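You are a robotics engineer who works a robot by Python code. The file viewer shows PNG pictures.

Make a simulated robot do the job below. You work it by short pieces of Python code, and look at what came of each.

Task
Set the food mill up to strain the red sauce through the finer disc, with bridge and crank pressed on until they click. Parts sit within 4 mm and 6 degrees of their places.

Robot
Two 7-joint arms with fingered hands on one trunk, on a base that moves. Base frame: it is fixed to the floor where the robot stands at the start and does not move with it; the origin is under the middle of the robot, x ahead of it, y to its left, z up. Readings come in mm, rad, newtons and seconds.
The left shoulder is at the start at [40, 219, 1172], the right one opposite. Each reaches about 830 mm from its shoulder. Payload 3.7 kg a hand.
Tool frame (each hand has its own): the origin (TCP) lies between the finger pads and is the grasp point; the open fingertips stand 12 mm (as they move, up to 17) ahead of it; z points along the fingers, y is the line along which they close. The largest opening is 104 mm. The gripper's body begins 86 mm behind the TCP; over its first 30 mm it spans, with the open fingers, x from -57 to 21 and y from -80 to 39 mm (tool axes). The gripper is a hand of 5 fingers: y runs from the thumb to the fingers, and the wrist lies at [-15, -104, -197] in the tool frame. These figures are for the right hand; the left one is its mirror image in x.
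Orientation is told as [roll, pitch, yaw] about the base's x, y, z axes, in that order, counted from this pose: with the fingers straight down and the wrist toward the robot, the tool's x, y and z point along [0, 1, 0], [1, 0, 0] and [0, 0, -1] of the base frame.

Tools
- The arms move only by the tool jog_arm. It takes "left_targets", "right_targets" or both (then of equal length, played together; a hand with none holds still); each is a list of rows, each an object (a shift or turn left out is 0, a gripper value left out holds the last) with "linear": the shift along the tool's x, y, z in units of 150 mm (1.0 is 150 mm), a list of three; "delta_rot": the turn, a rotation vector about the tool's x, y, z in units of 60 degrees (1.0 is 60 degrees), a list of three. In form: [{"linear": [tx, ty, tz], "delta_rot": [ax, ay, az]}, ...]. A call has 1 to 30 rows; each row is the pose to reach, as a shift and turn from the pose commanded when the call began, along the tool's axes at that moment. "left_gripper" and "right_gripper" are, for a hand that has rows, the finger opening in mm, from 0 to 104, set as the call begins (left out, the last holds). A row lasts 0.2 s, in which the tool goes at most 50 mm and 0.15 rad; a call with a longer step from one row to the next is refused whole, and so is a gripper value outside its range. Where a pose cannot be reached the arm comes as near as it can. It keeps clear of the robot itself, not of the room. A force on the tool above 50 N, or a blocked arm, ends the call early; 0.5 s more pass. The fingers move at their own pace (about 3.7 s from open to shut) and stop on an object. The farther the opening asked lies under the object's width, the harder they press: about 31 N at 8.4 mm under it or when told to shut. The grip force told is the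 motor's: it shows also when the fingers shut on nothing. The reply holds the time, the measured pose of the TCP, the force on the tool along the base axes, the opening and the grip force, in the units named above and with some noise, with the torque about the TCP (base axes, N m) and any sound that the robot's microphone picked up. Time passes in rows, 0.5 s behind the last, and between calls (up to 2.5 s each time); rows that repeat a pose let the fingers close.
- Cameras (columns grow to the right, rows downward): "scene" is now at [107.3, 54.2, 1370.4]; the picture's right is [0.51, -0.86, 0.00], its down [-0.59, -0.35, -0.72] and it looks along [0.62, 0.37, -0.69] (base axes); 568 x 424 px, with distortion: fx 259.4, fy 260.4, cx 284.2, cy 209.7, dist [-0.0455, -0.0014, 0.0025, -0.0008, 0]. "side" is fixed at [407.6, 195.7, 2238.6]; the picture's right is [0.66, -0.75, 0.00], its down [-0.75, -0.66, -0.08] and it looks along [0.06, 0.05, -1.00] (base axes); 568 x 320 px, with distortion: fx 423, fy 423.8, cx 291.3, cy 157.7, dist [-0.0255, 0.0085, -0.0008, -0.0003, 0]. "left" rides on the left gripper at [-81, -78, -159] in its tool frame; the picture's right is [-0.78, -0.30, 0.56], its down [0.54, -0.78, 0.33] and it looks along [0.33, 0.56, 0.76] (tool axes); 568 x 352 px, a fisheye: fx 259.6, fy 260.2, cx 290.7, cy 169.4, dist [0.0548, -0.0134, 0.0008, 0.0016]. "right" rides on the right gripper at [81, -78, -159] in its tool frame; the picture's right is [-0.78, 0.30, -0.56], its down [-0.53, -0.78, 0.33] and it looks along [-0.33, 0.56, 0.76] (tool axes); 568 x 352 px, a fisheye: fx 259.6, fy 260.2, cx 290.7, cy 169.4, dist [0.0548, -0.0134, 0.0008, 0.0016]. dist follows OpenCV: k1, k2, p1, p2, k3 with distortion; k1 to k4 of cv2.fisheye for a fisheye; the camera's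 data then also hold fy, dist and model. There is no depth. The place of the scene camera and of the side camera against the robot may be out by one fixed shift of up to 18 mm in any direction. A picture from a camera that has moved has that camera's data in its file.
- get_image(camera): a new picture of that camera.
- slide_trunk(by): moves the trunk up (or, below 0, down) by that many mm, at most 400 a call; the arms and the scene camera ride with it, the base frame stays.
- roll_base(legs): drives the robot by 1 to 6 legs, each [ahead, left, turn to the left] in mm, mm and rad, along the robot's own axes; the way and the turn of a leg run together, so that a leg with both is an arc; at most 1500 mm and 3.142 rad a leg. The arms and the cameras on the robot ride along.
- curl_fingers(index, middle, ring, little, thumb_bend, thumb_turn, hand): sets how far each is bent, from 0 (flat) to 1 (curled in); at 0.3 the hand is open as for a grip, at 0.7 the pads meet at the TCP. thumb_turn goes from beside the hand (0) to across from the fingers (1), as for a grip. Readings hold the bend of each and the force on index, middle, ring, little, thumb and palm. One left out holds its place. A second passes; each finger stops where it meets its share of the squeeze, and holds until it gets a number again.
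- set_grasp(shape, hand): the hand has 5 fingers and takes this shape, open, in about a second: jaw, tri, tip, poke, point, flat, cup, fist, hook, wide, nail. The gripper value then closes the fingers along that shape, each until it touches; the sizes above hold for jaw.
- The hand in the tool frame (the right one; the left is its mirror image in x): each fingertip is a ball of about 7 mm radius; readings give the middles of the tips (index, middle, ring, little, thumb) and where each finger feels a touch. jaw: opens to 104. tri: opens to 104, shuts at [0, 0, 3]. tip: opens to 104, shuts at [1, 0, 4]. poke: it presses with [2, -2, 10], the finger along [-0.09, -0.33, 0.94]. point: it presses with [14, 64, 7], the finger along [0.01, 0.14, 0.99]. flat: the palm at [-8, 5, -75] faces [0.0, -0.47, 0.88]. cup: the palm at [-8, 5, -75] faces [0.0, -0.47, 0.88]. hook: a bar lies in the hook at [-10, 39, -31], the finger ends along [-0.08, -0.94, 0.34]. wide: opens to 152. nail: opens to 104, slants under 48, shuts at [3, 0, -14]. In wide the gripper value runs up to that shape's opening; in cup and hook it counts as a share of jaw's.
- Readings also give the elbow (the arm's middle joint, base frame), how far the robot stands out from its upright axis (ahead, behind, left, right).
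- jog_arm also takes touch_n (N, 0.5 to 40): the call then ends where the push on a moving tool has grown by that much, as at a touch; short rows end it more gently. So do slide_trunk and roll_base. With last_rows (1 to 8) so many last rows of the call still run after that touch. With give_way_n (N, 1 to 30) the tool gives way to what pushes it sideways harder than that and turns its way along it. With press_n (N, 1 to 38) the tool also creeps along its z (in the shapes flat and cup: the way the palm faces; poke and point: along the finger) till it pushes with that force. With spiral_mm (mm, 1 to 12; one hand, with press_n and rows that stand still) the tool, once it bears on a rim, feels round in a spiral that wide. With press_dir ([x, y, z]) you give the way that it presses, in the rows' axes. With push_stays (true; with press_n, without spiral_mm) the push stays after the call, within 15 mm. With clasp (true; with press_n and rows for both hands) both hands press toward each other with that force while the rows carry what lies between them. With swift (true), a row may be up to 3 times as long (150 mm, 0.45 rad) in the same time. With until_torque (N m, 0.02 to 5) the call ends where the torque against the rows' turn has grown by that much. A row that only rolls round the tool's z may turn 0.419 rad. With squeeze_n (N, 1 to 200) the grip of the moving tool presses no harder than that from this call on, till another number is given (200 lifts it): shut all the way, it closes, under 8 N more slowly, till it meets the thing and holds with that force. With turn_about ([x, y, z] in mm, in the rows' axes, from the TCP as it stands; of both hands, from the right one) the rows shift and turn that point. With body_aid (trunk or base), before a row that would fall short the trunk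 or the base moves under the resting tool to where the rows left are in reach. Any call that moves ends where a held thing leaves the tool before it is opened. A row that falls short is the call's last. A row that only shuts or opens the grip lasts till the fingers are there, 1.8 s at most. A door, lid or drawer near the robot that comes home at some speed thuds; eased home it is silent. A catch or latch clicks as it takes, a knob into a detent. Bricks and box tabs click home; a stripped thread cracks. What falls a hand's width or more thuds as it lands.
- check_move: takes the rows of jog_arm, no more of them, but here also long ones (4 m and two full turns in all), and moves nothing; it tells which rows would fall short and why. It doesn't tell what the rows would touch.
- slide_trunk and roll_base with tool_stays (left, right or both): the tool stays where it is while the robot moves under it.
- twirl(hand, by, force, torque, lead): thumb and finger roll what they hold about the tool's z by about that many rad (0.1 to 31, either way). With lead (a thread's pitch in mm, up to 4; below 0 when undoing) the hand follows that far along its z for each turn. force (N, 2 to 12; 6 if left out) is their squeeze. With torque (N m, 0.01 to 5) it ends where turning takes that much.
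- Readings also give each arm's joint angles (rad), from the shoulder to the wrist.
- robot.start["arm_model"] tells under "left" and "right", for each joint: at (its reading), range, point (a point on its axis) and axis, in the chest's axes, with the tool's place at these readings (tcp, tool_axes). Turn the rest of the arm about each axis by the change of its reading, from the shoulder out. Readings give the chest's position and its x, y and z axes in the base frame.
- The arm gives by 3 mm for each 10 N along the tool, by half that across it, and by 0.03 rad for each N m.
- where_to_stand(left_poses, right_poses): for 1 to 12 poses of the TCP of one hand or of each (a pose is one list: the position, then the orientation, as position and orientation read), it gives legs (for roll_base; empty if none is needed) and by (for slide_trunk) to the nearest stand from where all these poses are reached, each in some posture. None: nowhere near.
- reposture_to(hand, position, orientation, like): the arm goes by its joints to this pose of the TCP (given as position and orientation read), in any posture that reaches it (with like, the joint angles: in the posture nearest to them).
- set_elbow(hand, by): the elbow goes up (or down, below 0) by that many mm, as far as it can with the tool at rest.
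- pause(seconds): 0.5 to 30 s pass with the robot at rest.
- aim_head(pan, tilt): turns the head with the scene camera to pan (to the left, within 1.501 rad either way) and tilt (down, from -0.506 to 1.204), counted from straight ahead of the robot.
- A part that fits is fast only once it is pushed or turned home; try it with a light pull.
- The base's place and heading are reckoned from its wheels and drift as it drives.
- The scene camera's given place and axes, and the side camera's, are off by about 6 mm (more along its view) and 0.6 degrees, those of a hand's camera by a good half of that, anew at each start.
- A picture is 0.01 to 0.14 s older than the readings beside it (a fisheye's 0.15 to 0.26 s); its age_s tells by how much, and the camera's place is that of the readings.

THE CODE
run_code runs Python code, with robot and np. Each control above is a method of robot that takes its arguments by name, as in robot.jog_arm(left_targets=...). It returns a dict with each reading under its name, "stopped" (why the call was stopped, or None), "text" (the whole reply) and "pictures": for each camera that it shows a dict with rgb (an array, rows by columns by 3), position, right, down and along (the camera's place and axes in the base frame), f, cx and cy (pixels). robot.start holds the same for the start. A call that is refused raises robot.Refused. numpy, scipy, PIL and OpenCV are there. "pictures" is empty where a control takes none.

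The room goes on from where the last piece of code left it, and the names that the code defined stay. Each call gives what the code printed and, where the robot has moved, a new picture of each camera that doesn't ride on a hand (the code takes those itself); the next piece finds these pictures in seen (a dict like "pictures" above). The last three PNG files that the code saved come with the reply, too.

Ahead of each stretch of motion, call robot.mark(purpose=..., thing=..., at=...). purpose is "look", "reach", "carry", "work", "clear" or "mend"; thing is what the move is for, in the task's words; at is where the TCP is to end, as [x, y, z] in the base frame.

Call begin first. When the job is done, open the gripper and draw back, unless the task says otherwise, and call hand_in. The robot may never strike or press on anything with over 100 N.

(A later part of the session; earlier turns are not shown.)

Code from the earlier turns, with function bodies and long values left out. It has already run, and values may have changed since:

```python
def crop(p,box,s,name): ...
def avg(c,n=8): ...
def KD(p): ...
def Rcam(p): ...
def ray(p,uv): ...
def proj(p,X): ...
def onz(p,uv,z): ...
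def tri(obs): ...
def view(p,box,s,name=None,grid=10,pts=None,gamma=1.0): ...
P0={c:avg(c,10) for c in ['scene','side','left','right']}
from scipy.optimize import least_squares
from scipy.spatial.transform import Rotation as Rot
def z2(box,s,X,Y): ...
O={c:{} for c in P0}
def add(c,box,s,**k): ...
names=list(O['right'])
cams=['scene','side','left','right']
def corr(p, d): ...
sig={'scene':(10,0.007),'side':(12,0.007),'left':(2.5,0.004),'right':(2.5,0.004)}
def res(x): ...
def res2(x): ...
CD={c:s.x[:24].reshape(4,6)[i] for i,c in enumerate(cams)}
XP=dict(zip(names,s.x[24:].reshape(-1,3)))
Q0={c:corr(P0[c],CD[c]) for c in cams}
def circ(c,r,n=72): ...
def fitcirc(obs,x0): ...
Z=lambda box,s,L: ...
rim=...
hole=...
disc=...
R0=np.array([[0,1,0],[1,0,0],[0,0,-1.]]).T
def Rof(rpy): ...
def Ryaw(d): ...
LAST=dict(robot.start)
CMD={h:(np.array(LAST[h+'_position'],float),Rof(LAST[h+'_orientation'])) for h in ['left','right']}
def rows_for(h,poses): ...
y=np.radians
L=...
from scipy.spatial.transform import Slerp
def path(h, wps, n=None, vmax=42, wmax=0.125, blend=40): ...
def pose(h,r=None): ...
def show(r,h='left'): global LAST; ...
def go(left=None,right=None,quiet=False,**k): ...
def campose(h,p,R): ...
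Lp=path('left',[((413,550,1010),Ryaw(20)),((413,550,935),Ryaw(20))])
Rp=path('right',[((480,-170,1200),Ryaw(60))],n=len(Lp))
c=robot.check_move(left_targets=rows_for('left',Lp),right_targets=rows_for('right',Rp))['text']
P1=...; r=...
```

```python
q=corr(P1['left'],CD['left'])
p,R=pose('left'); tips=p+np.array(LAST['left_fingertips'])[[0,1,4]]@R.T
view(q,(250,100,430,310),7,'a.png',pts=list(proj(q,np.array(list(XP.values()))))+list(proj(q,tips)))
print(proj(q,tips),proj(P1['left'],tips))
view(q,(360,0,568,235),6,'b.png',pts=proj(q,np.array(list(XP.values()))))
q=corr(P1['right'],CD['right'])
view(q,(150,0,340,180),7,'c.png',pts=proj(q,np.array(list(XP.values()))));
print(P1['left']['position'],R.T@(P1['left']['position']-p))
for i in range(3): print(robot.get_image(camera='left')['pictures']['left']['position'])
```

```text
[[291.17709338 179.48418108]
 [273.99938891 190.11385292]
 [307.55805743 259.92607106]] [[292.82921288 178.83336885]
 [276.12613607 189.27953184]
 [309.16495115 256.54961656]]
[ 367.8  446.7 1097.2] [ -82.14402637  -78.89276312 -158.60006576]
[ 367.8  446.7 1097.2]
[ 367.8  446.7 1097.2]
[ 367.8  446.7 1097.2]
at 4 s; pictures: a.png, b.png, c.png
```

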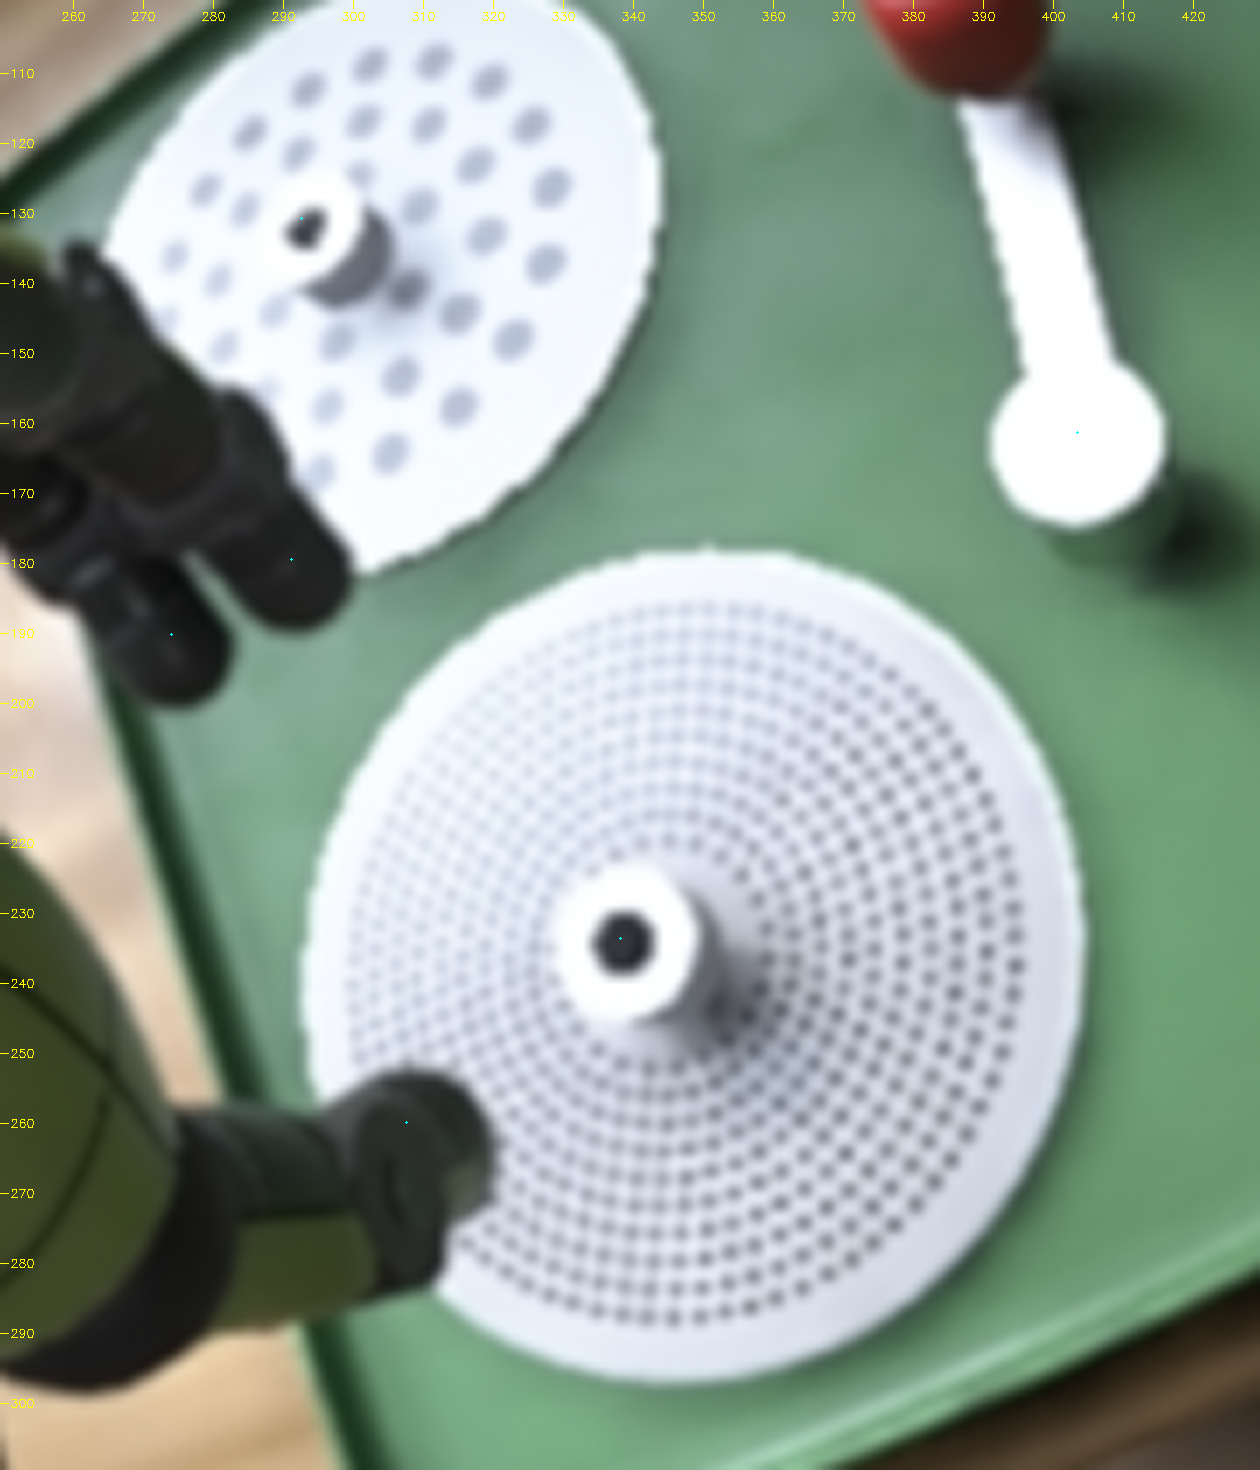

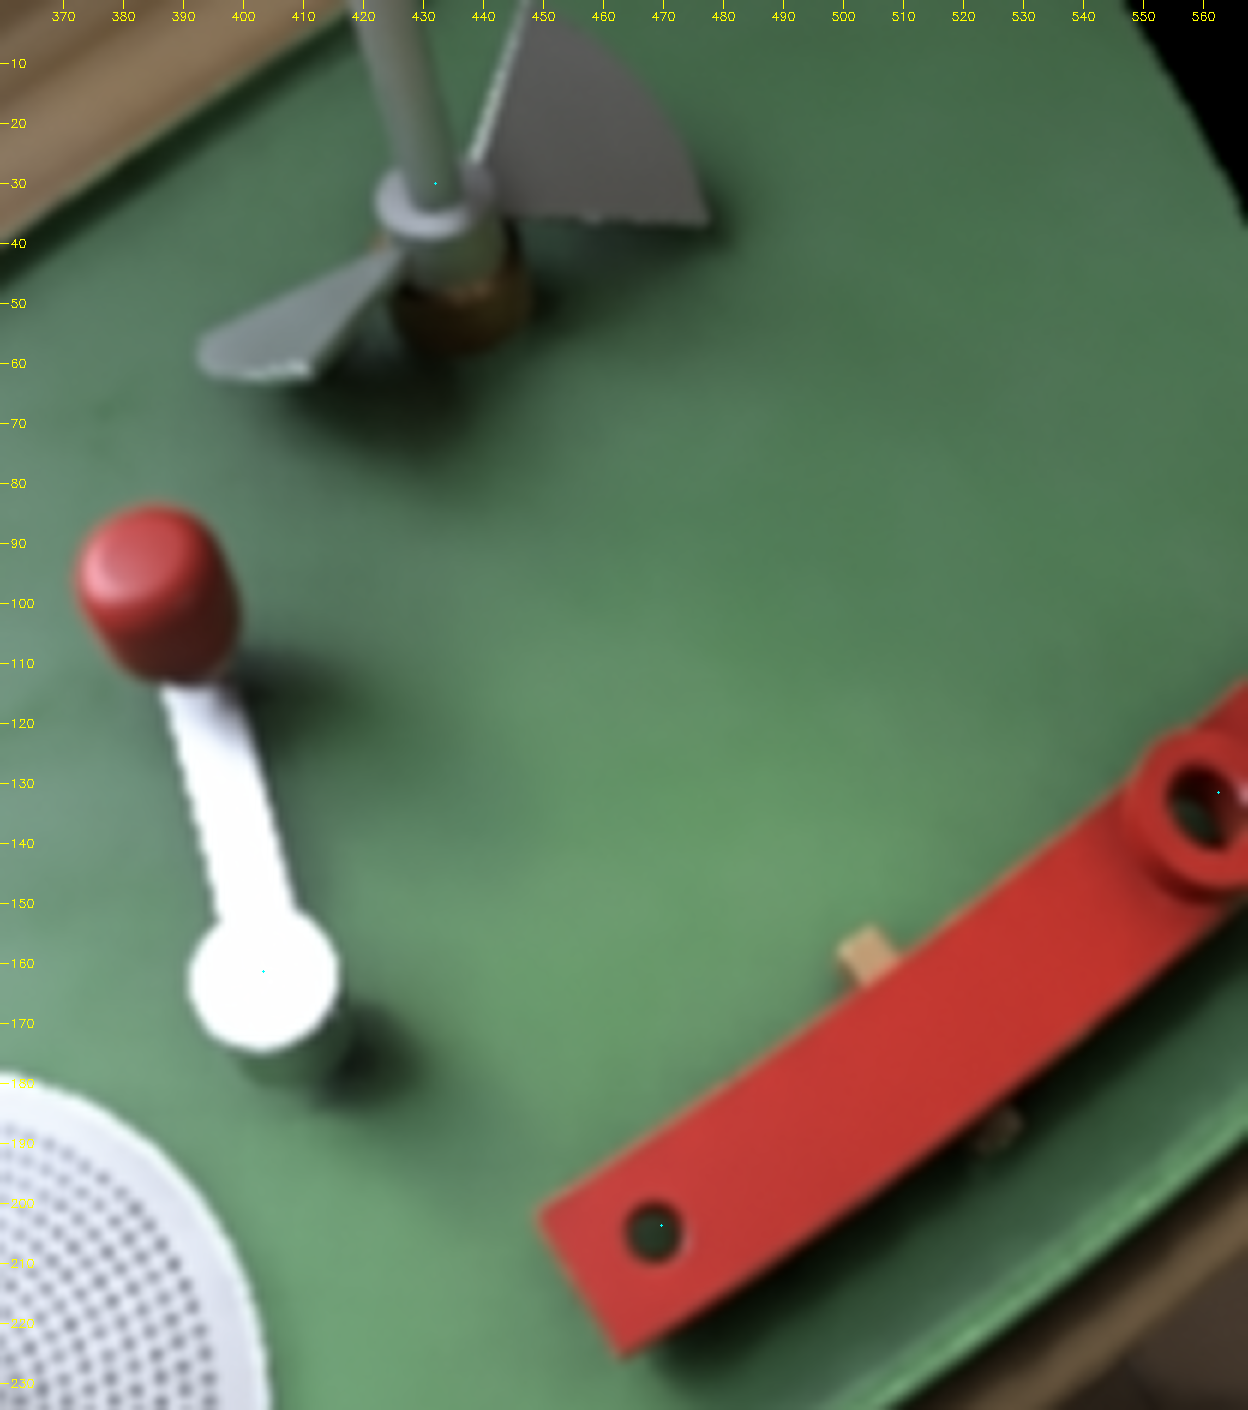

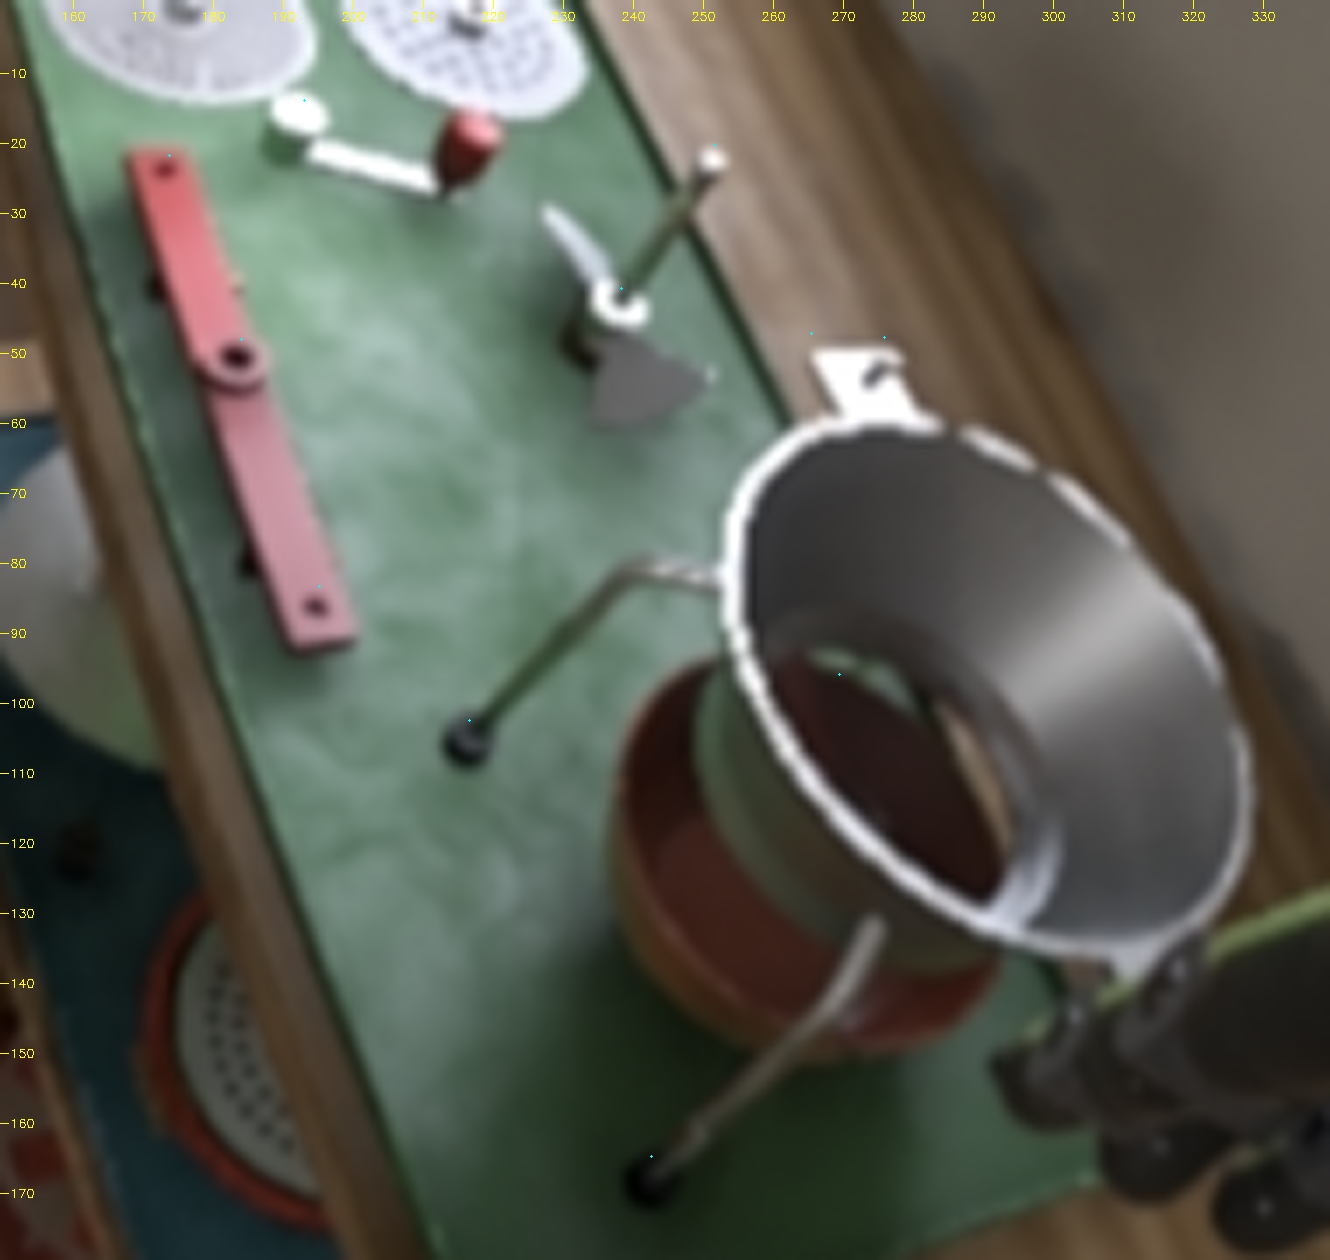

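```python
VIEWS=[dict(cam=c,p=P0[c],obs=dict(O[c]),sig=0.25) for c in cams]
def addview(cam,p,sig=0.35):
    v=dict(cam=cam,p=p,obs={},sig=sig); VIEWS.append(v); return v
def ob(v,box,s,**k):
    for n,(X,Y) in k.items(): v['obs'][n]=z2(box,s,X,Y)
v=addview('left',P1['left'])
ob(v,(250,100),7,coarse=(306,229),fine=(624,942),chub=(1077,441)); ob(v,(360,0),6,bL=(654,1231),bC=(1205,807),phub=(434,196))
v=addview('right',P1['right'])
ob(v,(150,0),7,chub=(299,113),bL=(166,168),bC=(237,356),bR=(316,607),shaft=(712,160),phub=(620,302),fNL=(467,742),fNR=(651,1182),eLf=(882,350),eLn=(812,352))
p,R=pose('left')
TIPOBS=[(P1['left'],tips[0],z2((250,100),7,299,578)),(P1['left'],tips[1],z2((250,100),7,180,656))]
def bundle(verbose=True):
    global XP,CD,names
    names=sorted({n for v in VIEWS for n in v['obs']})
    for n in names:
        if n not in XP: XP[n]=tri([(v.get('q',v['p']),v['obs'][n]) for v in VIEWS if n in v['obs']])[0]
    nv=len(VIEWS)
    def unpack(x): return dict(zip(cams,x[:24].reshape(4,6))),x[24:24+6*nv].reshape(nv,6),dict(zip(names,x[24+6*nv:].reshape(-1,3)))
    def f(x):
        d,dv,X=unpack(x); r=[]
        for c in cams: r+=list(d[c][:3]/(np.array([1,1,1.6])*sig[c][0]*0.85))+list(d[c][3:]/sig[c][1])
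        for v,e in zip(VIEWS,dv):
            q=corr(v['p'],d[v['cam']]+e); ns=list(v['obs'])
            w=np.array([2 if n[0]=='e' or n[:2] in('fF','fN') or n=='phub' else 1 for n in ns])[:,None]*v['sig']
            r+=list(((proj(q,np.array([X[n] for n in ns]))-np.array([v['obs'][n] for n in ns]))/w).ravel())
            k=1 if v['cam']=='left' else 2
            r+=list(e[:3]/(1.0*k))+list(e[3:]/(0.002*k))
        for pp,T,uv in TIPOBS: r+=list((proj(corr(pp,d['left']),T)-uv)/2.0)
        e=[X['bL'][2]-X['bR'][2],X['fine'][2]-X['coarse'][2],X['fFL'][2]-X['fNL'][2],X['fNR'][2]-X['fNL'][2],X['eLf'][2]-X['eLn'][2],X['shaft'][0]-X['phub'][0],X['shaft'][1]-X['phub'][1]]
        return np.r_[r,np.array(e)/0.2]
    x0=np.r_[np.ravel([CD[c] for c in cams]),np.ravel([v.get('e',np.zeros(6)) for v in VIEWS]),np.ravel([XP[n] for n in names])]
    s=least_squares(f,x0,x_scale='jac',max_nfev=15)
    CD,dv,X=unpack(s.x); XP.update(X)
    for v,e in zip(VIEWS,dv): v['e']=e; v['q']=corr(v['p'],CD[v['cam']]+e)
    if verbose:
        print('cost',s.cost,len(s.fun)-len(s.x))
        for c in cams: print(c,np.round(CD[c][:3],1),np.round(CD[c][3:],4))
        for v in VIEWS: print(' view',v['cam'],np.round(v['e'][:3],1),np.round(v['e'][3:],4))
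        sd=np.sqrt(np.diag(np.linalg.inv(s.jac.T@s.jac)))[24+6*nv:].reshape(-1,3)
        for n,e in zip(names,sd): print(n,np.round(XP[n],1),np.round(e,1))
np.set_printoptions(suppress=True)
bundle()
q=VIEWS[4]['q']
disc=[(VIEWS[2]['q'],disc[0][1]),(VIEWS[3]['q'],disc[1][1]),(VIEWS[0]['q'],disc[2][1]),(VIEWS[1]['q'],disc[3][1]),(q,Z((250,100),7,[(301,990),(710,547),(1086,940),(680,1385),(438,1290),(980,655),(420,690),(1000,1210)]))]
print('disc',fitcirc(disc,[413,550,835,60]))
print('outer hole ring',[np.round(fitcirc([(q,Z((250,100),7,[(352,1000),(700,608),(1017,965),(673,1321),(928,708),(486,1243)]))],[413,550,z,60])[0],1) for z in (836,)])
def circz(q,uvs,z):
    X=onz(q,np.array(uvs),z); s=least_squares(lambda x:np.hypot(X[:,0]-x[0],X[:,1]-x[1])-x[2],[*X.mean(0)[:2],10]); return np.round(s.x,2),np.round(np.std(s.fun),2)
for z in (832,836,840): print(z,circz(q,Z((250,100),7,[(352,1000),(700,608),(1017,965),(673,1321),(928,708),(486,1243)]),z))
print('hub',circz(q,Z((250,100),7,[(553,945),(630,865),(698,940),(620,1020)]),XP['fine'][2]),'hole',circz(q,Z((250,100),7,[(591,944),(625,908),(657,940),(622,977)]),XP['fine'][2]))
print('chub',circz(q,Z((250,100),7,[(990,445),(1166,437),(1074,526),(1015,502),(1142,378)]),XP['chub'][2]))
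print('bL hole',circz(q,Z((360,0),6,[(623,1231),(654,1200),(685,1231),(654,1263)]),XP['bL'][2]),'bC hole',circz(q,Z((360,0),6,[(1166,798),(1197,763),(1216,851),(1240,812)]),XP['bC'][2]))
print(onz(q,np.array(Z((360,0),6,[(533,1213),(620,1361)])),XP['bL'][2]))
```

```text
cost 16.23490270862382 106
scene [  8.4  -0.3 -12.9] [ 0.0042 -0.0031  0.0087]
side [ 5.9  7.9 -3.3] [ 0.0001  0.0024 -0.0014]
left [-0.  -2.4  6.6] [-0.0027  0.0023 -0.0028]
right [ 1.   0.3 -4.4] [0.0008 0.0014 0.0027]
 view scene [ 0.5 -0.  -0.3] [ 0.0014 -0.001   0.0029]
 view side [ 0.2  0.3 -0. ] [ 0.      0.0008 -0.0005]
 view left [-0.   0.3  0.5] [-0.0011  0.0002 -0.0003]
 view right [ 0.8  0.9 -1.6] [-0.0004  0.001   0.0013]
 view left [ 0.1 -0.3  0. ] [-0.      0.0004 -0.0005]
 view right [ 0.2 -0.7  0. ] [0.0012 0.0004 0.0014]
bC [461.5 319.5 853.7] [1.6 1.5 2.8]
bL [422.  424.2 846.2] [1.6 1.6 2.9]
bR [500.9 214.4 846.2] [1.8 1.5 2.9]
chub [473.8 476.2 852.3] [1.7 1.7 3. ]
coarse [553.3 604.8 848.4] [2.  2.2 3.1]
eLf [ 646.6  248.7 1003.9] [2.2 1.6 2.7]
eLn [ 617.2  237.5 1003.9] [2.1 1.6 2.7]
fFL [727.2 238.6 834.4] [2.7 1.9 3.3]
fNL [562.9 176.6 834.4] [2.1 1.7 3.3]
fNR [625.3  12.3 834.4] [2.4 2.  3.3]
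fine [415.7 552.1 848.4] [1.6 2.  3.1]
phub [620.1 401.7 860.9] [2.  1.7 3. ]
shaft [620.1 401.7 947.5] [2.  1.7 2.7]
disc (array([415.7, 552.7, 833.5,  64.9]), np.float64(0.59))
outer hole ring [array([ 372.9,  449.3, 1093. ,    0. ])]
832 (array([416.22, 552.87,  54.84]), np.float64(0.77))
836 (array([415.56, 551.29,  54.  ]), np.float64(0.75))
840 (array([414.9 , 549.7 ,  53.16]), np.float64(0.74))
hub (array([415.61, 552.07,  11.39]), np.float64(0.07)) hole (array([415.57, 552.15,   5.13]), np.float64(0.09))
chub (array([474.23, 476.02,  12.56]), np.float64(0.08))
bL hole (array([422.04, 424.2 ,   4.73]), np.float64(0.01)) bC hole (array([461.47, 319.85,   6.84]), np.float64(0.44))
[[428.68283677 441.77102462 846.22139683]
 [404.26826125 432.92900234 846.22139683]]
at 4 s; pictures: none, as the robot has not moved
```

```python
def sync(h='left',rot=False):
    p,R=pose(h); CMD[h]=(p,R if rot else CMD[h][1])
def line(p,R=None,n=None,step=8,h='left'):
    p0,Rc=CMD[h]; p=np.array(p,float); R=Rc if R is None else R
    n=n or max(1,int(np.ceil(np.linalg.norm(p-p0)/step)))
    sl=Slerp([0,1],Rot.from_matrix([Rc,R]))
    return [(p0+(p-p0)*t,sl(t).as_matrix()) for t in np.arange(1,n+1)/n]
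sync()
r=go(path('left',[((415.6,552.5,858),Ryaw(20))],vmax=35))
sync()
r=go(line((415.6,552.5,845),step=2.5),touch_n=2.0)
P2=avg('left',6); q=corr(P2,CD['left'])
view(q,(190,110,420,330),6,'a.png',pts=proj(q,np.array(list(XP.values()))));
```

```text
time: 5.5
left_position: [414.5, 550.0, 858.0]
left_orientation: [-0.002, 0.005, 0.351]
left_ft_force: [-1.0, 0.3, 0.0]
left_torque: [-0.02, 0.02, -0.03]
left_finger_gap: 46.8
left_finger_force: 0.1
left_shape: tri
left_bend: [0.52, 0.52, 0.95, 0.96, 0.52, 1.0]
left_finger forces: [0.0, 0.0, 0.1, 0.0, 0.1, 0.0]
left_fingertips: [[-9.5, 30.8, 3.9], [7.9, 31.2, 3.6], [24.3, -7.2, -54.9], [35.2, -7.6, -61.8], [-0.4, -32.1, 3.6]]
left_joint angles: [-0.093, 0.853, 0.452, 1.721, 0.759, -1.281, 0.168]
left_elbow: [38.2, 466.0, 971.0]
left joints allow a turn about the tool's z of: [2.269, -1.396]
chest position: [1.7, 1.3, 1171.6]
time: 7.1
left_position: [416.7, 554.2, 845.3]
left_orientation: [-0.002, 0.003, 0.351]
left_ft_force: [-0.5, 0.1, 0.3]
left_torque: [0.0, 0.0, -0.04]
left_finger_gap: 46.8
left_finger_force: 0.0
left_shape: tri
left_bend: [0.52, 0.52, 0.95, 0.96, 0.52, 1.0]
left_finger forces: [0.0, 0.0, 0.1, 0.1, 0.0, 0.0]
left_fingertips: [[-9.5, 30.8, 3.9], [7.9, 31.2, 3.6], [24.3, -7.2, -54.9], [35.2, -7.6, -61.8], [-0.4, -32.1, 3.6]]
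left_joint angles: [-0.098, 0.836, 0.44, 1.696, 0.749, -1.246, 0.154]
left_elbow: [37.7, 460.0, 965.4]
left joints allow a turn about the tool's z of: [2.094, -3.142]
chest position: [1.7, 1.3, 1171.6]
at 7 s; pictures: scene, side, a.png
```

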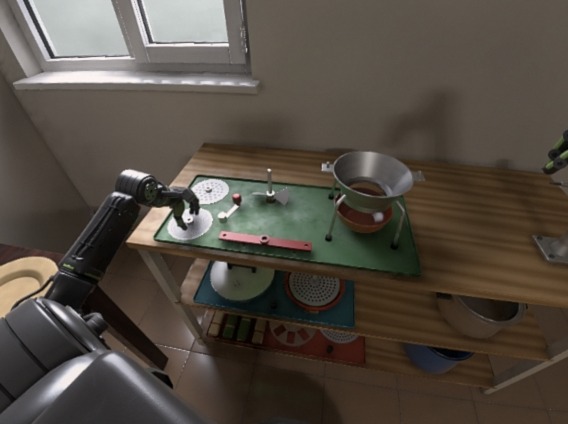

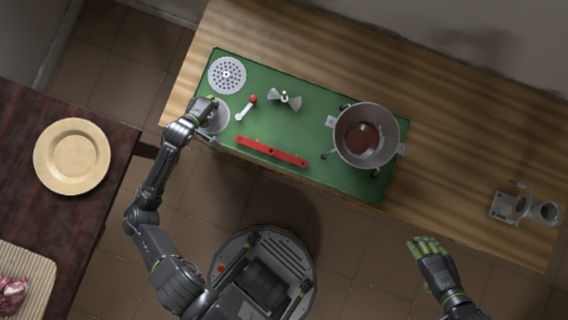

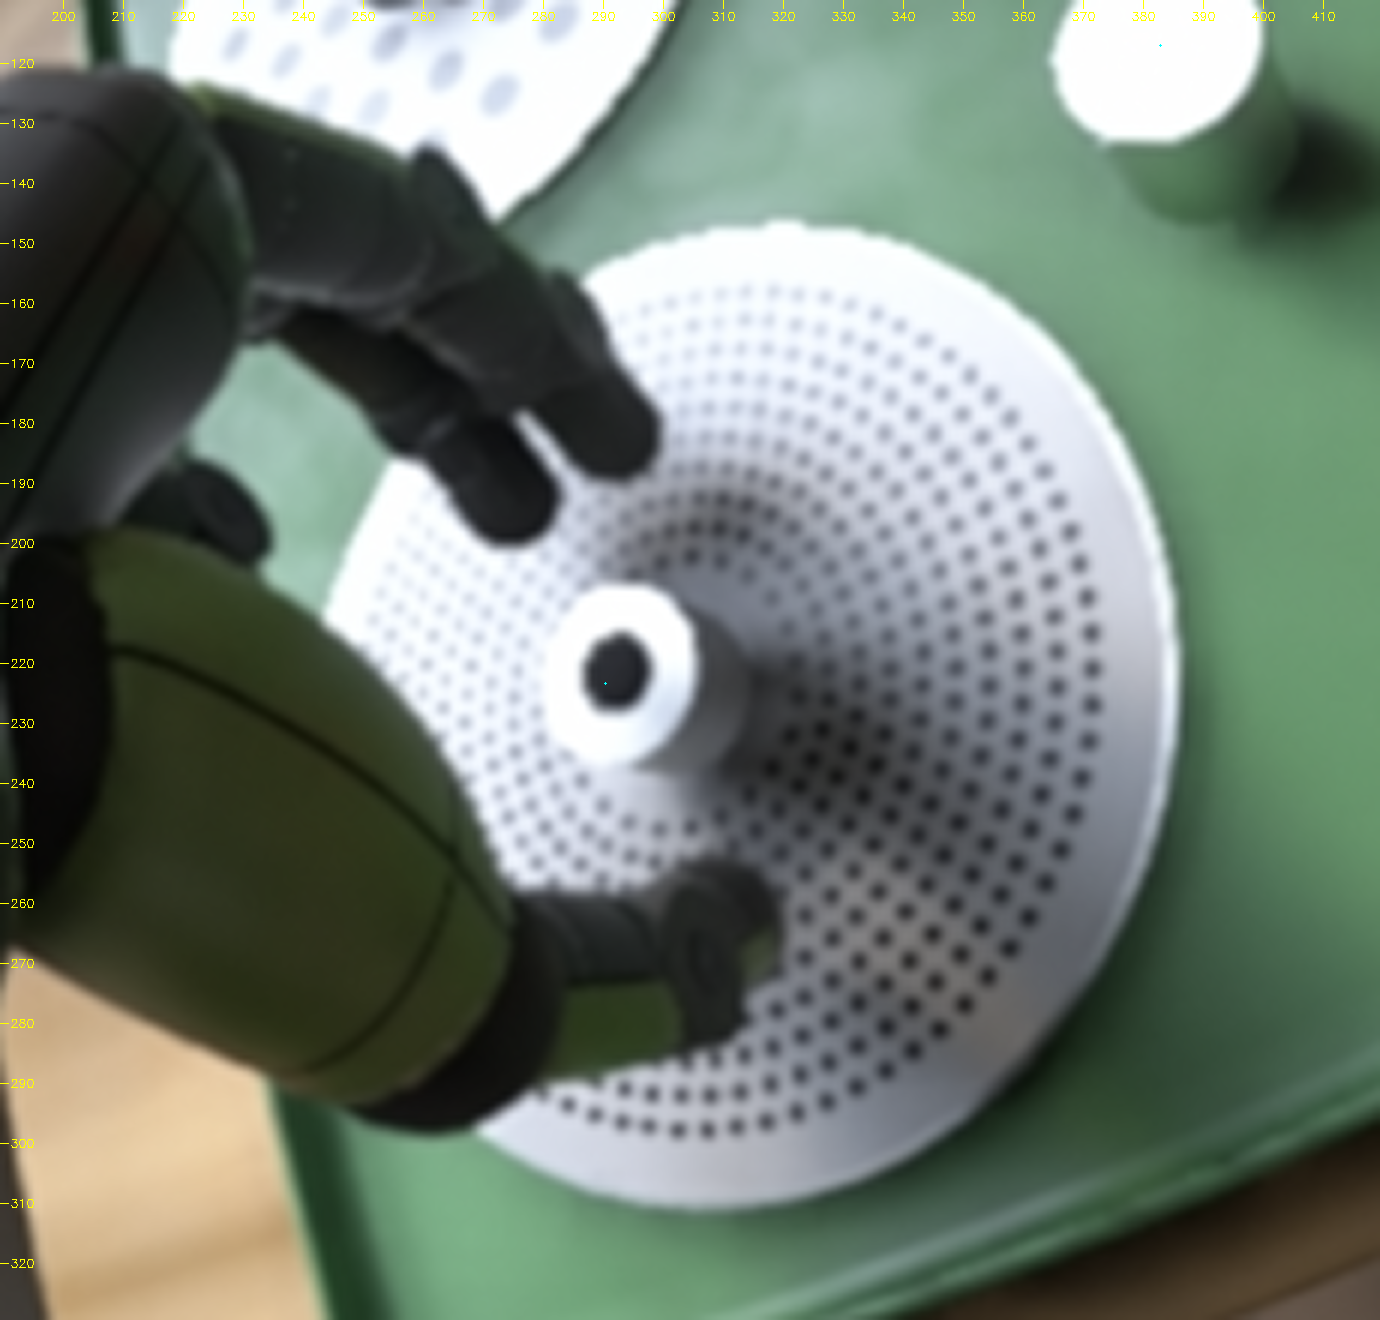

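```python
def gray(p): return (p['f64'] if 'f64' in p else p['rgb'].astype(float)).mean(2)
from scipy.ndimage import map_coordinates
def edge_ring(p,c,r,span=3.0,n=72,sign=0,chan=None,minc=8,ang=None):
    # sub-pixel edge points along a predicted horizontal circle
    g=gray(p) if chan is None else p['f64']@np.array(chan,float)
    t=np.linspace(0,2*np.pi,n,endpoint=False) if ang is None else np.radians(ang); out=[]
    rs=np.linspace(r-span,r+span,41)
    for a in t:
        uv=proj(p,np.array(c)+np.c_[rs*np.cos(a),rs*np.sin(a),0*rs])
        if uv.min()<1 or uv[:,0].max()>g.shape[1]-2 or uv[:,1].max()>g.shape[0]-2: continue
        v=map_coordinates(g,[uv[:,1],uv[:,0]],order=3); d=np.gradient(v); d=np.abs(d) if sign==0 else d*sign
        i=np.argmax(d)
        if 2<i<38 and np.ptp(v)>minc: out.append(uv[i])
    return np.array(out)
def fit_ring(p,uv,x0,fixr=None,fixz=None):
    def f(x):
        z=x[2] if fixz is None else fixz; r=x[3] if fixr is None else fixr
        X=onz(p,uv,z); return np.r_[np.hypot(X[:,0]-x[0],X[:,1]-x[1])-r,(x[2]-z),(x[3]-r)]
    s=least_squares(f,x0,loss='cauchy',f_scale=0.3); return np.round(s.x,2),np.round(np.median(np.abs(s.fun)),2),len(uv)
v=addview('left',P2)
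ob(v,(190,110),6,fine=(616,671),chub=(1158,48))
view(q,(200,0,568,200),4,'a.png',pts=proj(q,np.array(list(XP.values()))));
for n,r in (('coarse',5),('bL',4.7),('fine',5)):
    uv=edge_ring(q,XP[n],r,span=3.5,sign=1,chan=(1,0,0)); f=fit_ring(q,uv,[*XP[n],r],fixz=XP[n][2]); print(n,f,XP[n]); v['obs'][n]=proj(q,f[0][:3])
bundle()
q=corr(P2,CD['left']); p,R=pose('left')
uv=edge_ring(q,(415.7,551,833),64.5,span=4,sign=-1,chan=(0.5,0,0.5),minc=60)
for r in (64,64.5,65): f=fit_ring(q,uv,[415,552,833,r],fixr=r); print(f,R.T@(f[0][:3]-p))
```

```text
coarse (array([551.75, 602.1 , 848.37,   4.53]), np.float64(0.18), 40) [553.34846069 604.77504132 848.36594146]
bL (array([422.87, 426.07, 846.22,   4.53]), np.float64(0.07), 72) [422.03472021 424.2001969  846.22139683]
fine (array([416.8 , 550.58, 848.37,   4.74]), np.float64(0.07), 72) [415.65266627 552.10481259 848.3670554 ]
cost 20.537537047530744 114
scene [  8.6   1.  -13.4] [ 0.0045 -0.0026  0.0091]
side [ 6.4  8.  -7.4] [ 0.0006  0.0026 -0.0008]
left [-0.2 -2.2  7.2] [-0.0028  0.0018 -0.0025]
right [ 1.2  0.9 -4.2] [0.0003 0.0018 0.0031]
 view scene [ 0.5  0.1 -0.3] [ 0.0015 -0.0009  0.003 ]
 view side [ 0.2  0.3 -0.1] [ 0.0002  0.0008 -0.0003]
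 view left [-0.   0.2  0.6] [-0.0007  0.0002  0.    ]
 view right [ 0.7  0.6 -1.3] [0.0002 0.0012 0.0019]
 view left [ 0.4 -0.4  1.6] [ 0.0004  0.0003 -0.0002]
 view right [ 0.3  0.2 -0.2] [0.0001 0.0005 0.0012]
 view left [-0.5  0.3 -1.6] [-0.0009 -0.0001 -0.0005]
bC [462.8 319.9 850.4] [1.5 1.4 2.5]
bL [423.3 425.4 842.5] [1.4 1.5 2.5]
bR [502.6 214.2 842.5] [1.7 1.5 2.5]
chub [475.5 477.5 848.8] [1.5 1.6 2.6]
coarse [555.6 606.9 844.9] [1.7 1.9 2.6]
eLf [ 648.8  248.5 1001.5] [2.  1.6 2.5]
eLn [ 619.3  237.3 1001.5] [1.9 1.6 2.5]
fFL [730.  238.4 830.9] [2.5 1.8 3. ]
fNL [564.7 176.2 830.9] [2.  1.6 3. ]
fNR [627.4  11.  830.9] [2.3 1.9 3. ]
fine [416.9 553.9 844.9] [1.4 1.7 2.6]
phub [622.5 402.5 857.7] [1.8 1.6 2.7]
shaft [622.5 402.5 944.6] [1.8 1.6 2.5]
(array([417.85, 553.84, 830.18,  64.  ]), np.float64(0.1), 49) [-0.70322755  1.00145805 15.11850035]
(array([418.16, 554.62, 828.87,  64.5 ]), np.float64(0.1), 49) [-0.07475875  1.56467749 16.42556226]
(array([418.47, 555.4 , 827.56,  65.  ]), np.float64(0.1), 49) [ 0.55371004  2.12789694 17.73262417]
at 7 s; pictures: a.png
```

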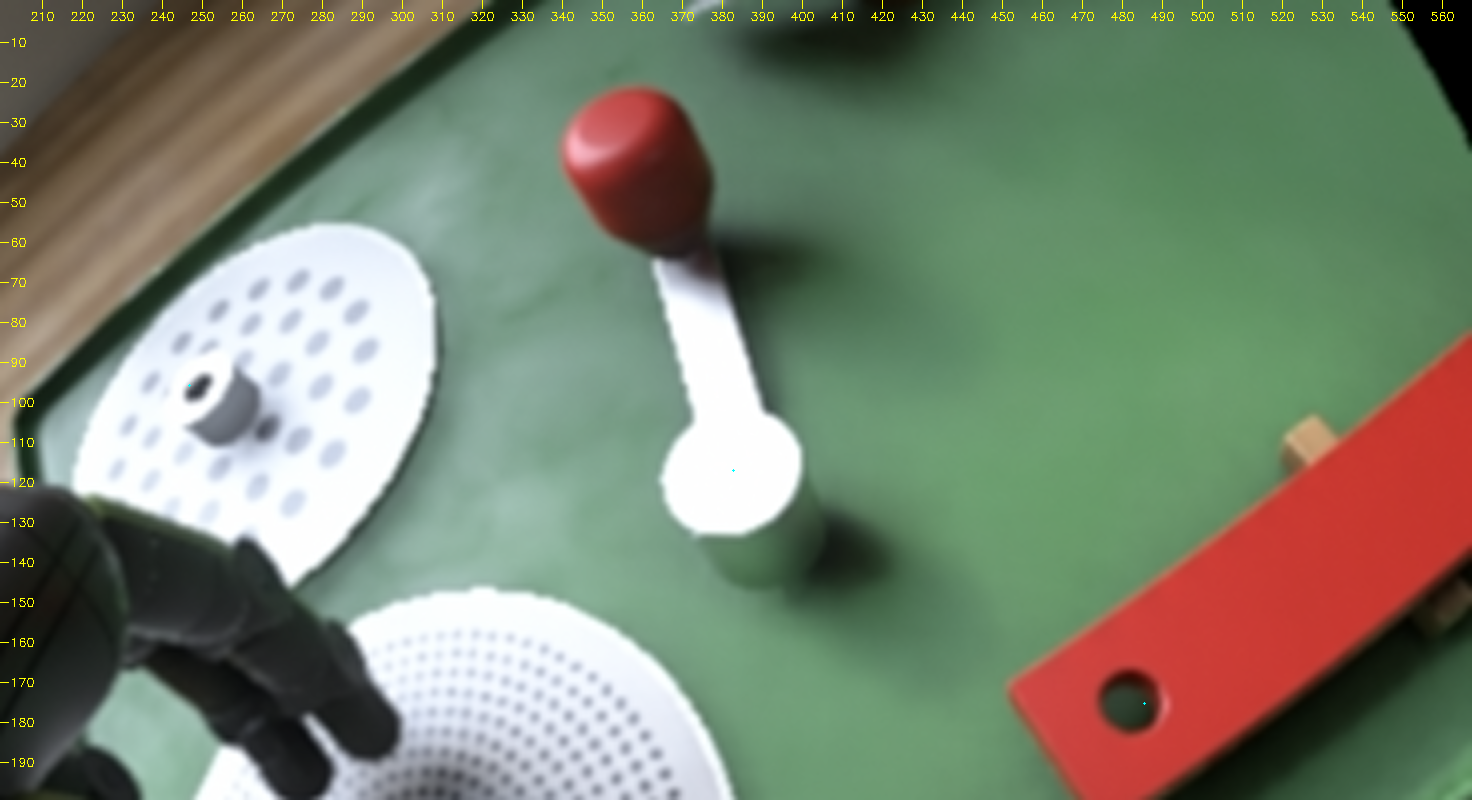

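```python
sync()
r=go(line((417.2,554.2,835.3),step=1.25),touch_n=1.5)
```

```text
time: 9.1
left_position: [417.2, 554.6, 838.5]
left_orientation: [-0.002, 0.003, 0.351]
left_ft_force: [-0.3, 0.1, 1.1]
left_torque: [0.01, -0.04, -0.02]
left_finger_gap: 47.9
left_finger_force: 0.0
left_shape: tri
left_bend: [0.52, 0.51, 0.95, 0.96, 0.51, 1.0]
left_finger forces: [1.0, 0.4, 0.0, 0.0, 0.0, 0.0]
left_fingertips: [[-9.5, 30.8, 3.9], [9.1, 31.2, 4.0], [24.3, -7.2, -54.9], [35.2, -7.6, -61.8], [-0.4, -32.1, 3.6]]
left_touch: [[-12.9, 32.1, 11.9], [14.4, 29.9, 11.7], -, -, -]
left_joint angles: [-0.099, 0.829, 0.435, 1.688, 0.744, -1.232, 0.148]
left_elbow: [37.1, 459.4, 963.9]
left joints allow a turn about the tool's z of: [2.094, -3.142]
chest position: [1.5, 1.1, 1171.6]
stopped in row 7 (left hand): the force on the tool changed by as much as was asked; the commanded pose now lies on the row's line, as far along as the tool got
at 9 s; pictures: scene, side
```

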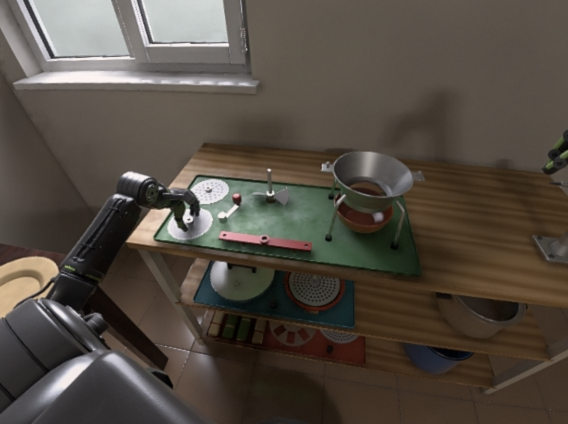

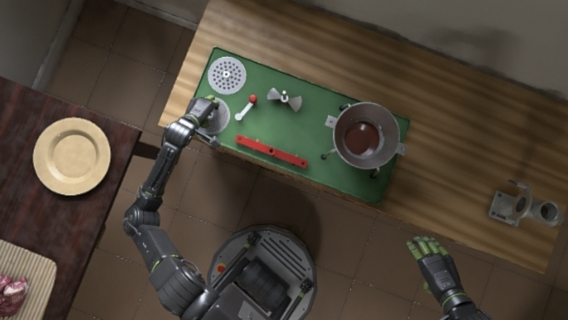

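```python
sync(); p,R=CMD['left']
r=go([(p+[0,0,1.2],R)]*6,left_gripper=8,squeeze_n=16)
P3=avg('left',6); q=corr(P3,CD['left'])
view(q,(190,110,420,330),5,'a.png');
```

```text
time: 10.8
left_position: [415.7, 554.2, 841.9]
left_orientation: [-0.002, 0.005, 0.351]
left_ft_force: [0.0, 0.3, -0.1]
left_mean force: [0.09, -0.04, 0.24]
left_torque: [-0.01, -0.01, 0.0]
left_finger_gap: 16.5
left_finger_force: 10.8
left_shape: tri
left_bend: [0.67, 0.65, 0.99, 1.0, 0.63, 1.0]
left_finger forces: [3.8, 6.0, 0.0, 0.0, 8.9, 0.0]
left_fingertips: [[-8.9, 12.2, 3.5], [7.9, 13.3, 3.2], [24.8, -7.1, -62.6], [36.3, -8.1, -66.7], [-0.6, -14.8, 2.0]]
left_touch: [[-6.4, 7.5, 2.9], [6.9, 8.6, 3.1], -, -, [1.1, -9.8, 2.0]]
left_joint angles: [-0.099, 0.831, 0.436, 1.689, 0.745, -1.236, 0.148]
left_elbow: [39.1, 459.1, 966.2]
left joints allow a turn about the tool's z of: [2.094, -3.142]
chest position: [1.8, 1.4, 1171.6]
at 11 s; pictures: scene, side, a.png
```

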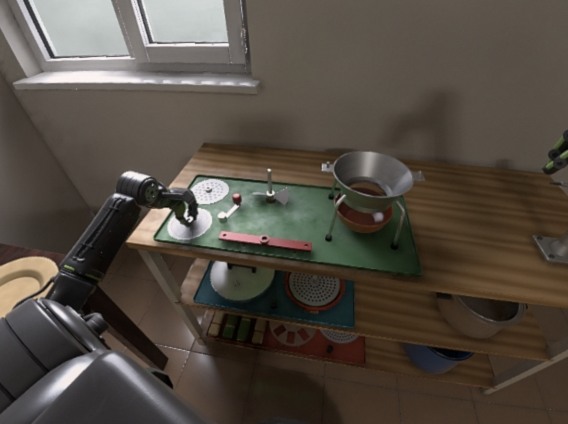

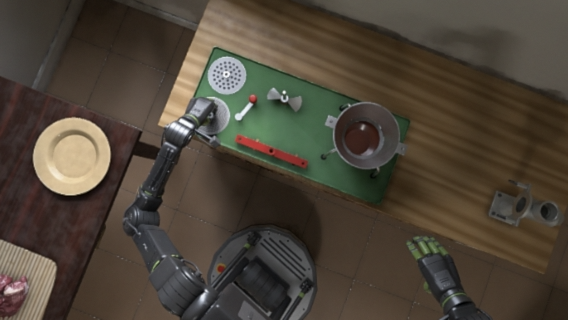

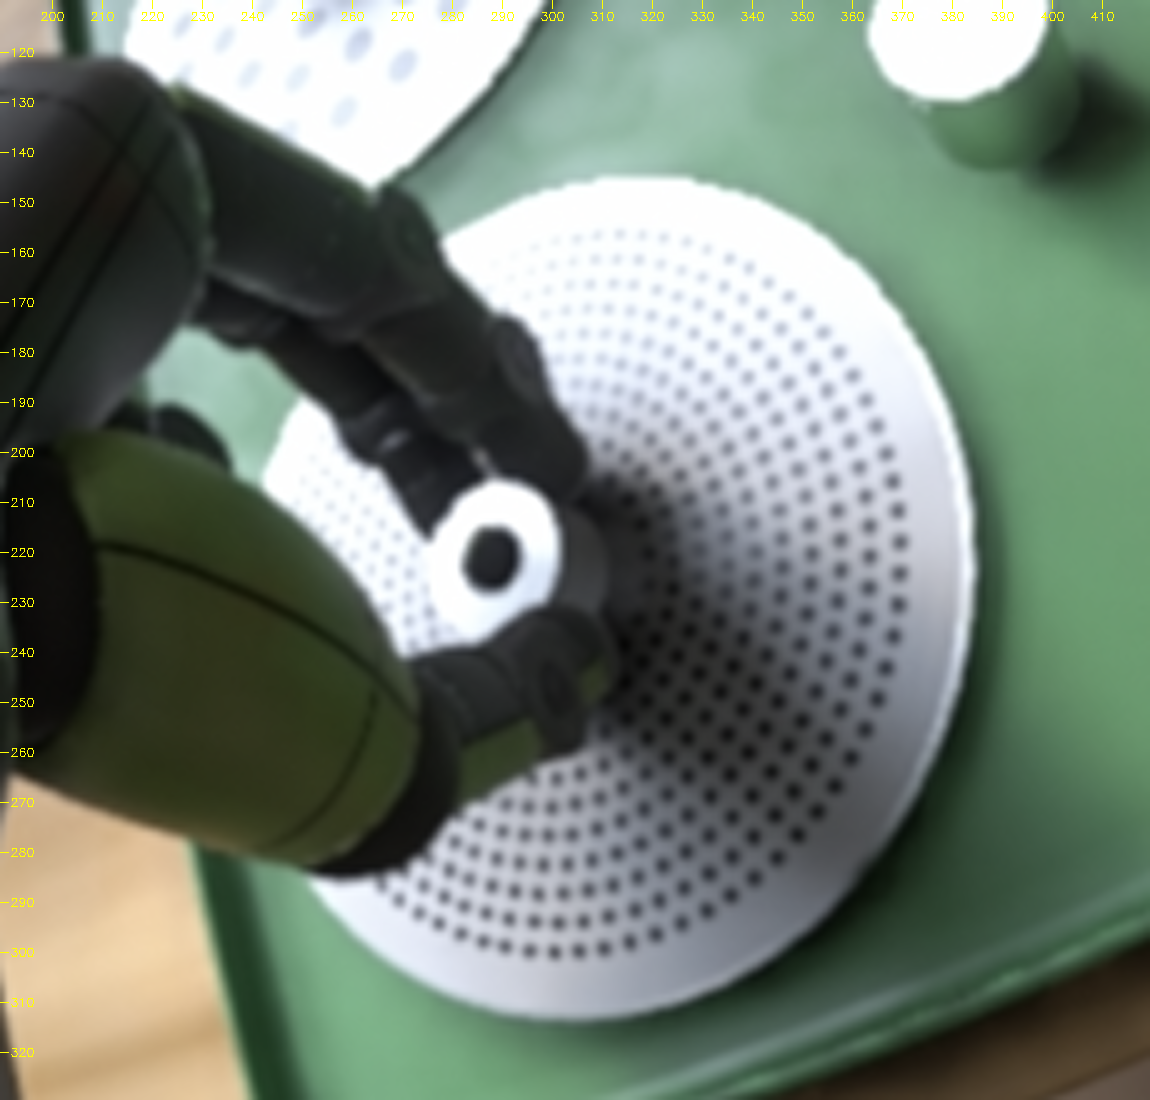

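```python
p,R=pose('left'); q=corr(P3,CD['left'])
uv=edge_ring(q,(417,555,843),4.8,span=3.5,sign=1); f=fit_ring(q,uv,[417,555,843,5],fixz=843); huv=proj(q,f[0][:3])
for z in (840,842,844): print(z,R.T@(onz(q,huv,z)-p))
TIPOBS.append((P3,p+R@np.array([0.9,0.4,-0.5]),huv)); TIPOBS.append(TIPOBS[-1])
PRI=[('fine',2,842.0,1.2)]
import inspect
_src='''
def bundle(verbose=True):
    global XP,CD,names
    names=sorted({n for v in VIEWS for n in v['obs']})
    for n in names:
        if n not in XP: XP[n]=tri([(v.get('q',corr(v['p'],CD[v['cam']])),v['obs'][n]) for v in VIEWS if n in v['obs']])[0]
    nv=len(VIEWS)
    def unpack(x): return dict(zip(cams,x[:24].reshape(4,6))),x[24:24+6*nv].reshape(nv,6),dict(zip(names,x[24+6*nv:].reshape(-1,3)))
    def f(x):
        d,dv,X=unpack(x); r=[]
        for c in cams: r+=list(d[c][:3]/(np.array([1,1,1.6])*sig[c][0]*0.85))+list(d[c][3:]/sig[c][1])
        for v,e in zip(VIEWS,dv):
            q=corr(v['p'],d[v['cam']]+e); ns=list(v['obs'])
            w=np.array([2 if n[0]=='e' or n[:2] in('fF','fN') or n=='phub' else 1 for n in ns])[:,None]*v['sig']
            r+=list(((proj(q,np.array([X[n] for n in ns]))-np.array([v['obs'][n] for n in ns]))/w).ravel())
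            k=1 if v['cam']=='left' else 2
            r+=list(e[:3]/(1.0*k))+list(e[3:]/(0.002*k))
        for pp,T,uv in TIPOBS: r+=list((proj(corr(pp,d['left']),T)-uv)/2.0)
        for n,k,val,sg in PRI: r.append((X[n][k]-val)/sg)
        e=[X['bL'][2]-X['bR'][2],X['fine'][2]-X['coarse'][2],X['fFL'][2]-X['fNL'][2],X['fNR'][2]-X['fNL'][2],X['eLf'][2]-X['eLn'][2],X['shaft'][0]-X['phub'][0],X['shaft'][1]-X['phub'][1]]
        return np.r_[r,np.array(e)/0.2]
    x0=np.r_[np.ravel([CD[c] for c in cams]),np.ravel([v.get('e',np.zeros(6)) for v in VIEWS]),np.ravel([XP[n] for n in names])]
    s=least_squares(f,x0,x_scale='jac',max_nfev=10)
    CD,dv,X=unpack(s.x); XP.update(X)
    for v,e in zip(VIEWS,dv): v['e']=e; v['q']=corr(v['p'],CD[v['cam']]+e)
    if verbose:
        print('cost',s.cost,len(s.fun)-len(s.x))
        for c in cams: print(c,np.round(CD[c][:3],1),np.round(CD[c][3:],4))
        for v in VIEWS: print(' view',v['cam'],np.round(v['e'][:3],1),np.round(v['e'][3:],4))
        for n in names: print(n,np.round(XP[n],1))
'''
exec(_src); bundle()
VQ={c:VIEWS[i]['q'] for i,c in enumerate(cams)}
order=['side','right','scene','left']
RIM=fitcirc([(VQ[c],rim[i][1]) for i,c in enumerate(order)],[670,128,1005,95]); print(RIM)
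print(fitcirc([(VQ[c],hole[i][1]) for i,c in enumerate(order)],[670,128,930,55]))
M=RIM[0][:2]
robot.mark(purpose='carry',thing='finer disc',at=[float(M[0]),float(M[1]),942])
sync(); p=CMD['left'][0]
L=[(p+[0,0,5],Ryaw(20)),(p+[0,0,15],Ryaw(20))]
c0=CMD['left']; CMD['left']=L[-1]
L+=path('left',[(p+[0,0,80],Ryaw(20)),((540,350,1050),Ryaw(20)),((M[0],M[1],1055),Ryaw(20))],vmax=36); CMD['left']=c0
c=robot.check_move(left_targets=rows_for('left',L))['text']; print(len(L),c[:100])
if c.startswith('every row'):
    r=go(L)
    P4={c:avg(c,8) for c in cams}
    q=corr(P4['left'],CD['left'])
    view(q,(150,0,568,352),4,'a.png',grid=20,pts=proj(q,circ(RIM[0][:3],RIM[0][3])))
    view(P4['right'],(200,0,400,180),6,'b.png',grid=20)
```

```text
840 [1.05096402 2.00178266 1.8879166 ]
842 [-0.04155701  1.03180284 -0.1050774 ]
844 [-1.13407805  0.06182301 -2.09807141]
cost 21.56365262225443 119
scene [  8.2   1.5 -12.9] [ 0.0041 -0.0027  0.009 ]
side [ 6.2  7.8 -8.1] [ 0.0008  0.0025 -0.0008]
left [-0.5 -1.7  8.7] [-0.0035  0.0021 -0.0023]
right [ 0.7  0.9 -3.7] [0.0001 0.0016 0.003 ]
 view scene [ 0.5  0.1 -0.3] [ 0.0013 -0.0009  0.0029]
 view side [ 0.2  0.3 -0.1] [ 0.0003  0.0008 -0.0002]
 view left [-0.1  0.2  0.3] [-0.0007  0.0002 -0.    ]
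 view right [ 0.3  0.5 -1.2] [0.0003 0.0011 0.0018]
 view left [ 0.5 -0.4  1.7] [ 0.0003  0.0004 -0.0002]
 view right [ 0.3  0.3 -0.1] [-0.0002  0.0005  0.0012]
 view left [-0.3  0.5 -1.2] [-0.001   0.0001 -0.0005]
bC [463.  320.7 848.5]
bL [423.4 426.4 840.6]
bR [502.8 214.9 840.6]
chub [475.7 478.7 846.8]
coarse [556.1 608.5 842.6]
eLf [649.4 249.3 999.8]
eLn [619.8 238.  999.8]
fFL [730.7 239.1 828.9]
fNL [565.1 176.8 828.9]
fNR [627.9  11.3 828.9]
fine [417.1 555.4 842.6]
phub [623.  403.5 855.7]
shaft [623.  403.5 942.7]
(array([679.6, 124.8, 999. ,  98. ]), np.float64(0.76))
(array([679.7, 125.2, 922.9,  54.9]), np.float64(1.01))
21 every row is in reach
left fingertips at the last pose, as now bent (base frame): [[694.0, 120.0, 10
time: 16.1
left_position: [681.2, 124.9, 1053.8]
left_orientation: [-0.001, 0.003, 0.351]
left_ft_force: [-0.2, 0.4, -0.6]
left_torque: [-0.02, -0.02, 0.0]
left_finger_gap: 13.5
left_finger_force: 15.9
left_shape: tri
left_bend: [0.67, 0.65, 1.0, 1.0, 0.64, 1.0]
left_finger forces: [5.2, 8.6, 0.0, 0.0, 13.2, 0.0]
left_fingertips: [[-9.0, 9.9, 3.7], [9.1, 12.3, 4.1], [25.8, -4.0, -66.0], [37.0, -5.8, -71.4], [0.2, -15.0, 1.5]]
left_touch: [[-4.6, 7.9, 4.3], [8.7, 9.1, 4.5], -, -, [1.8, -10.9, 2.5]]
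left_joint angles: [1.356, 0.113, -0.73, 1.016, 0.358, -1.669, 0.805]
left_elbow: [356.0, 241.9, 1116.7]
left joints allow a turn about the tool's z of: [1.396, -0.698]
chest position: [4.5, -2.0, 1171.5]
at 16 s; pictures: scene, side, a.png, b.png
```

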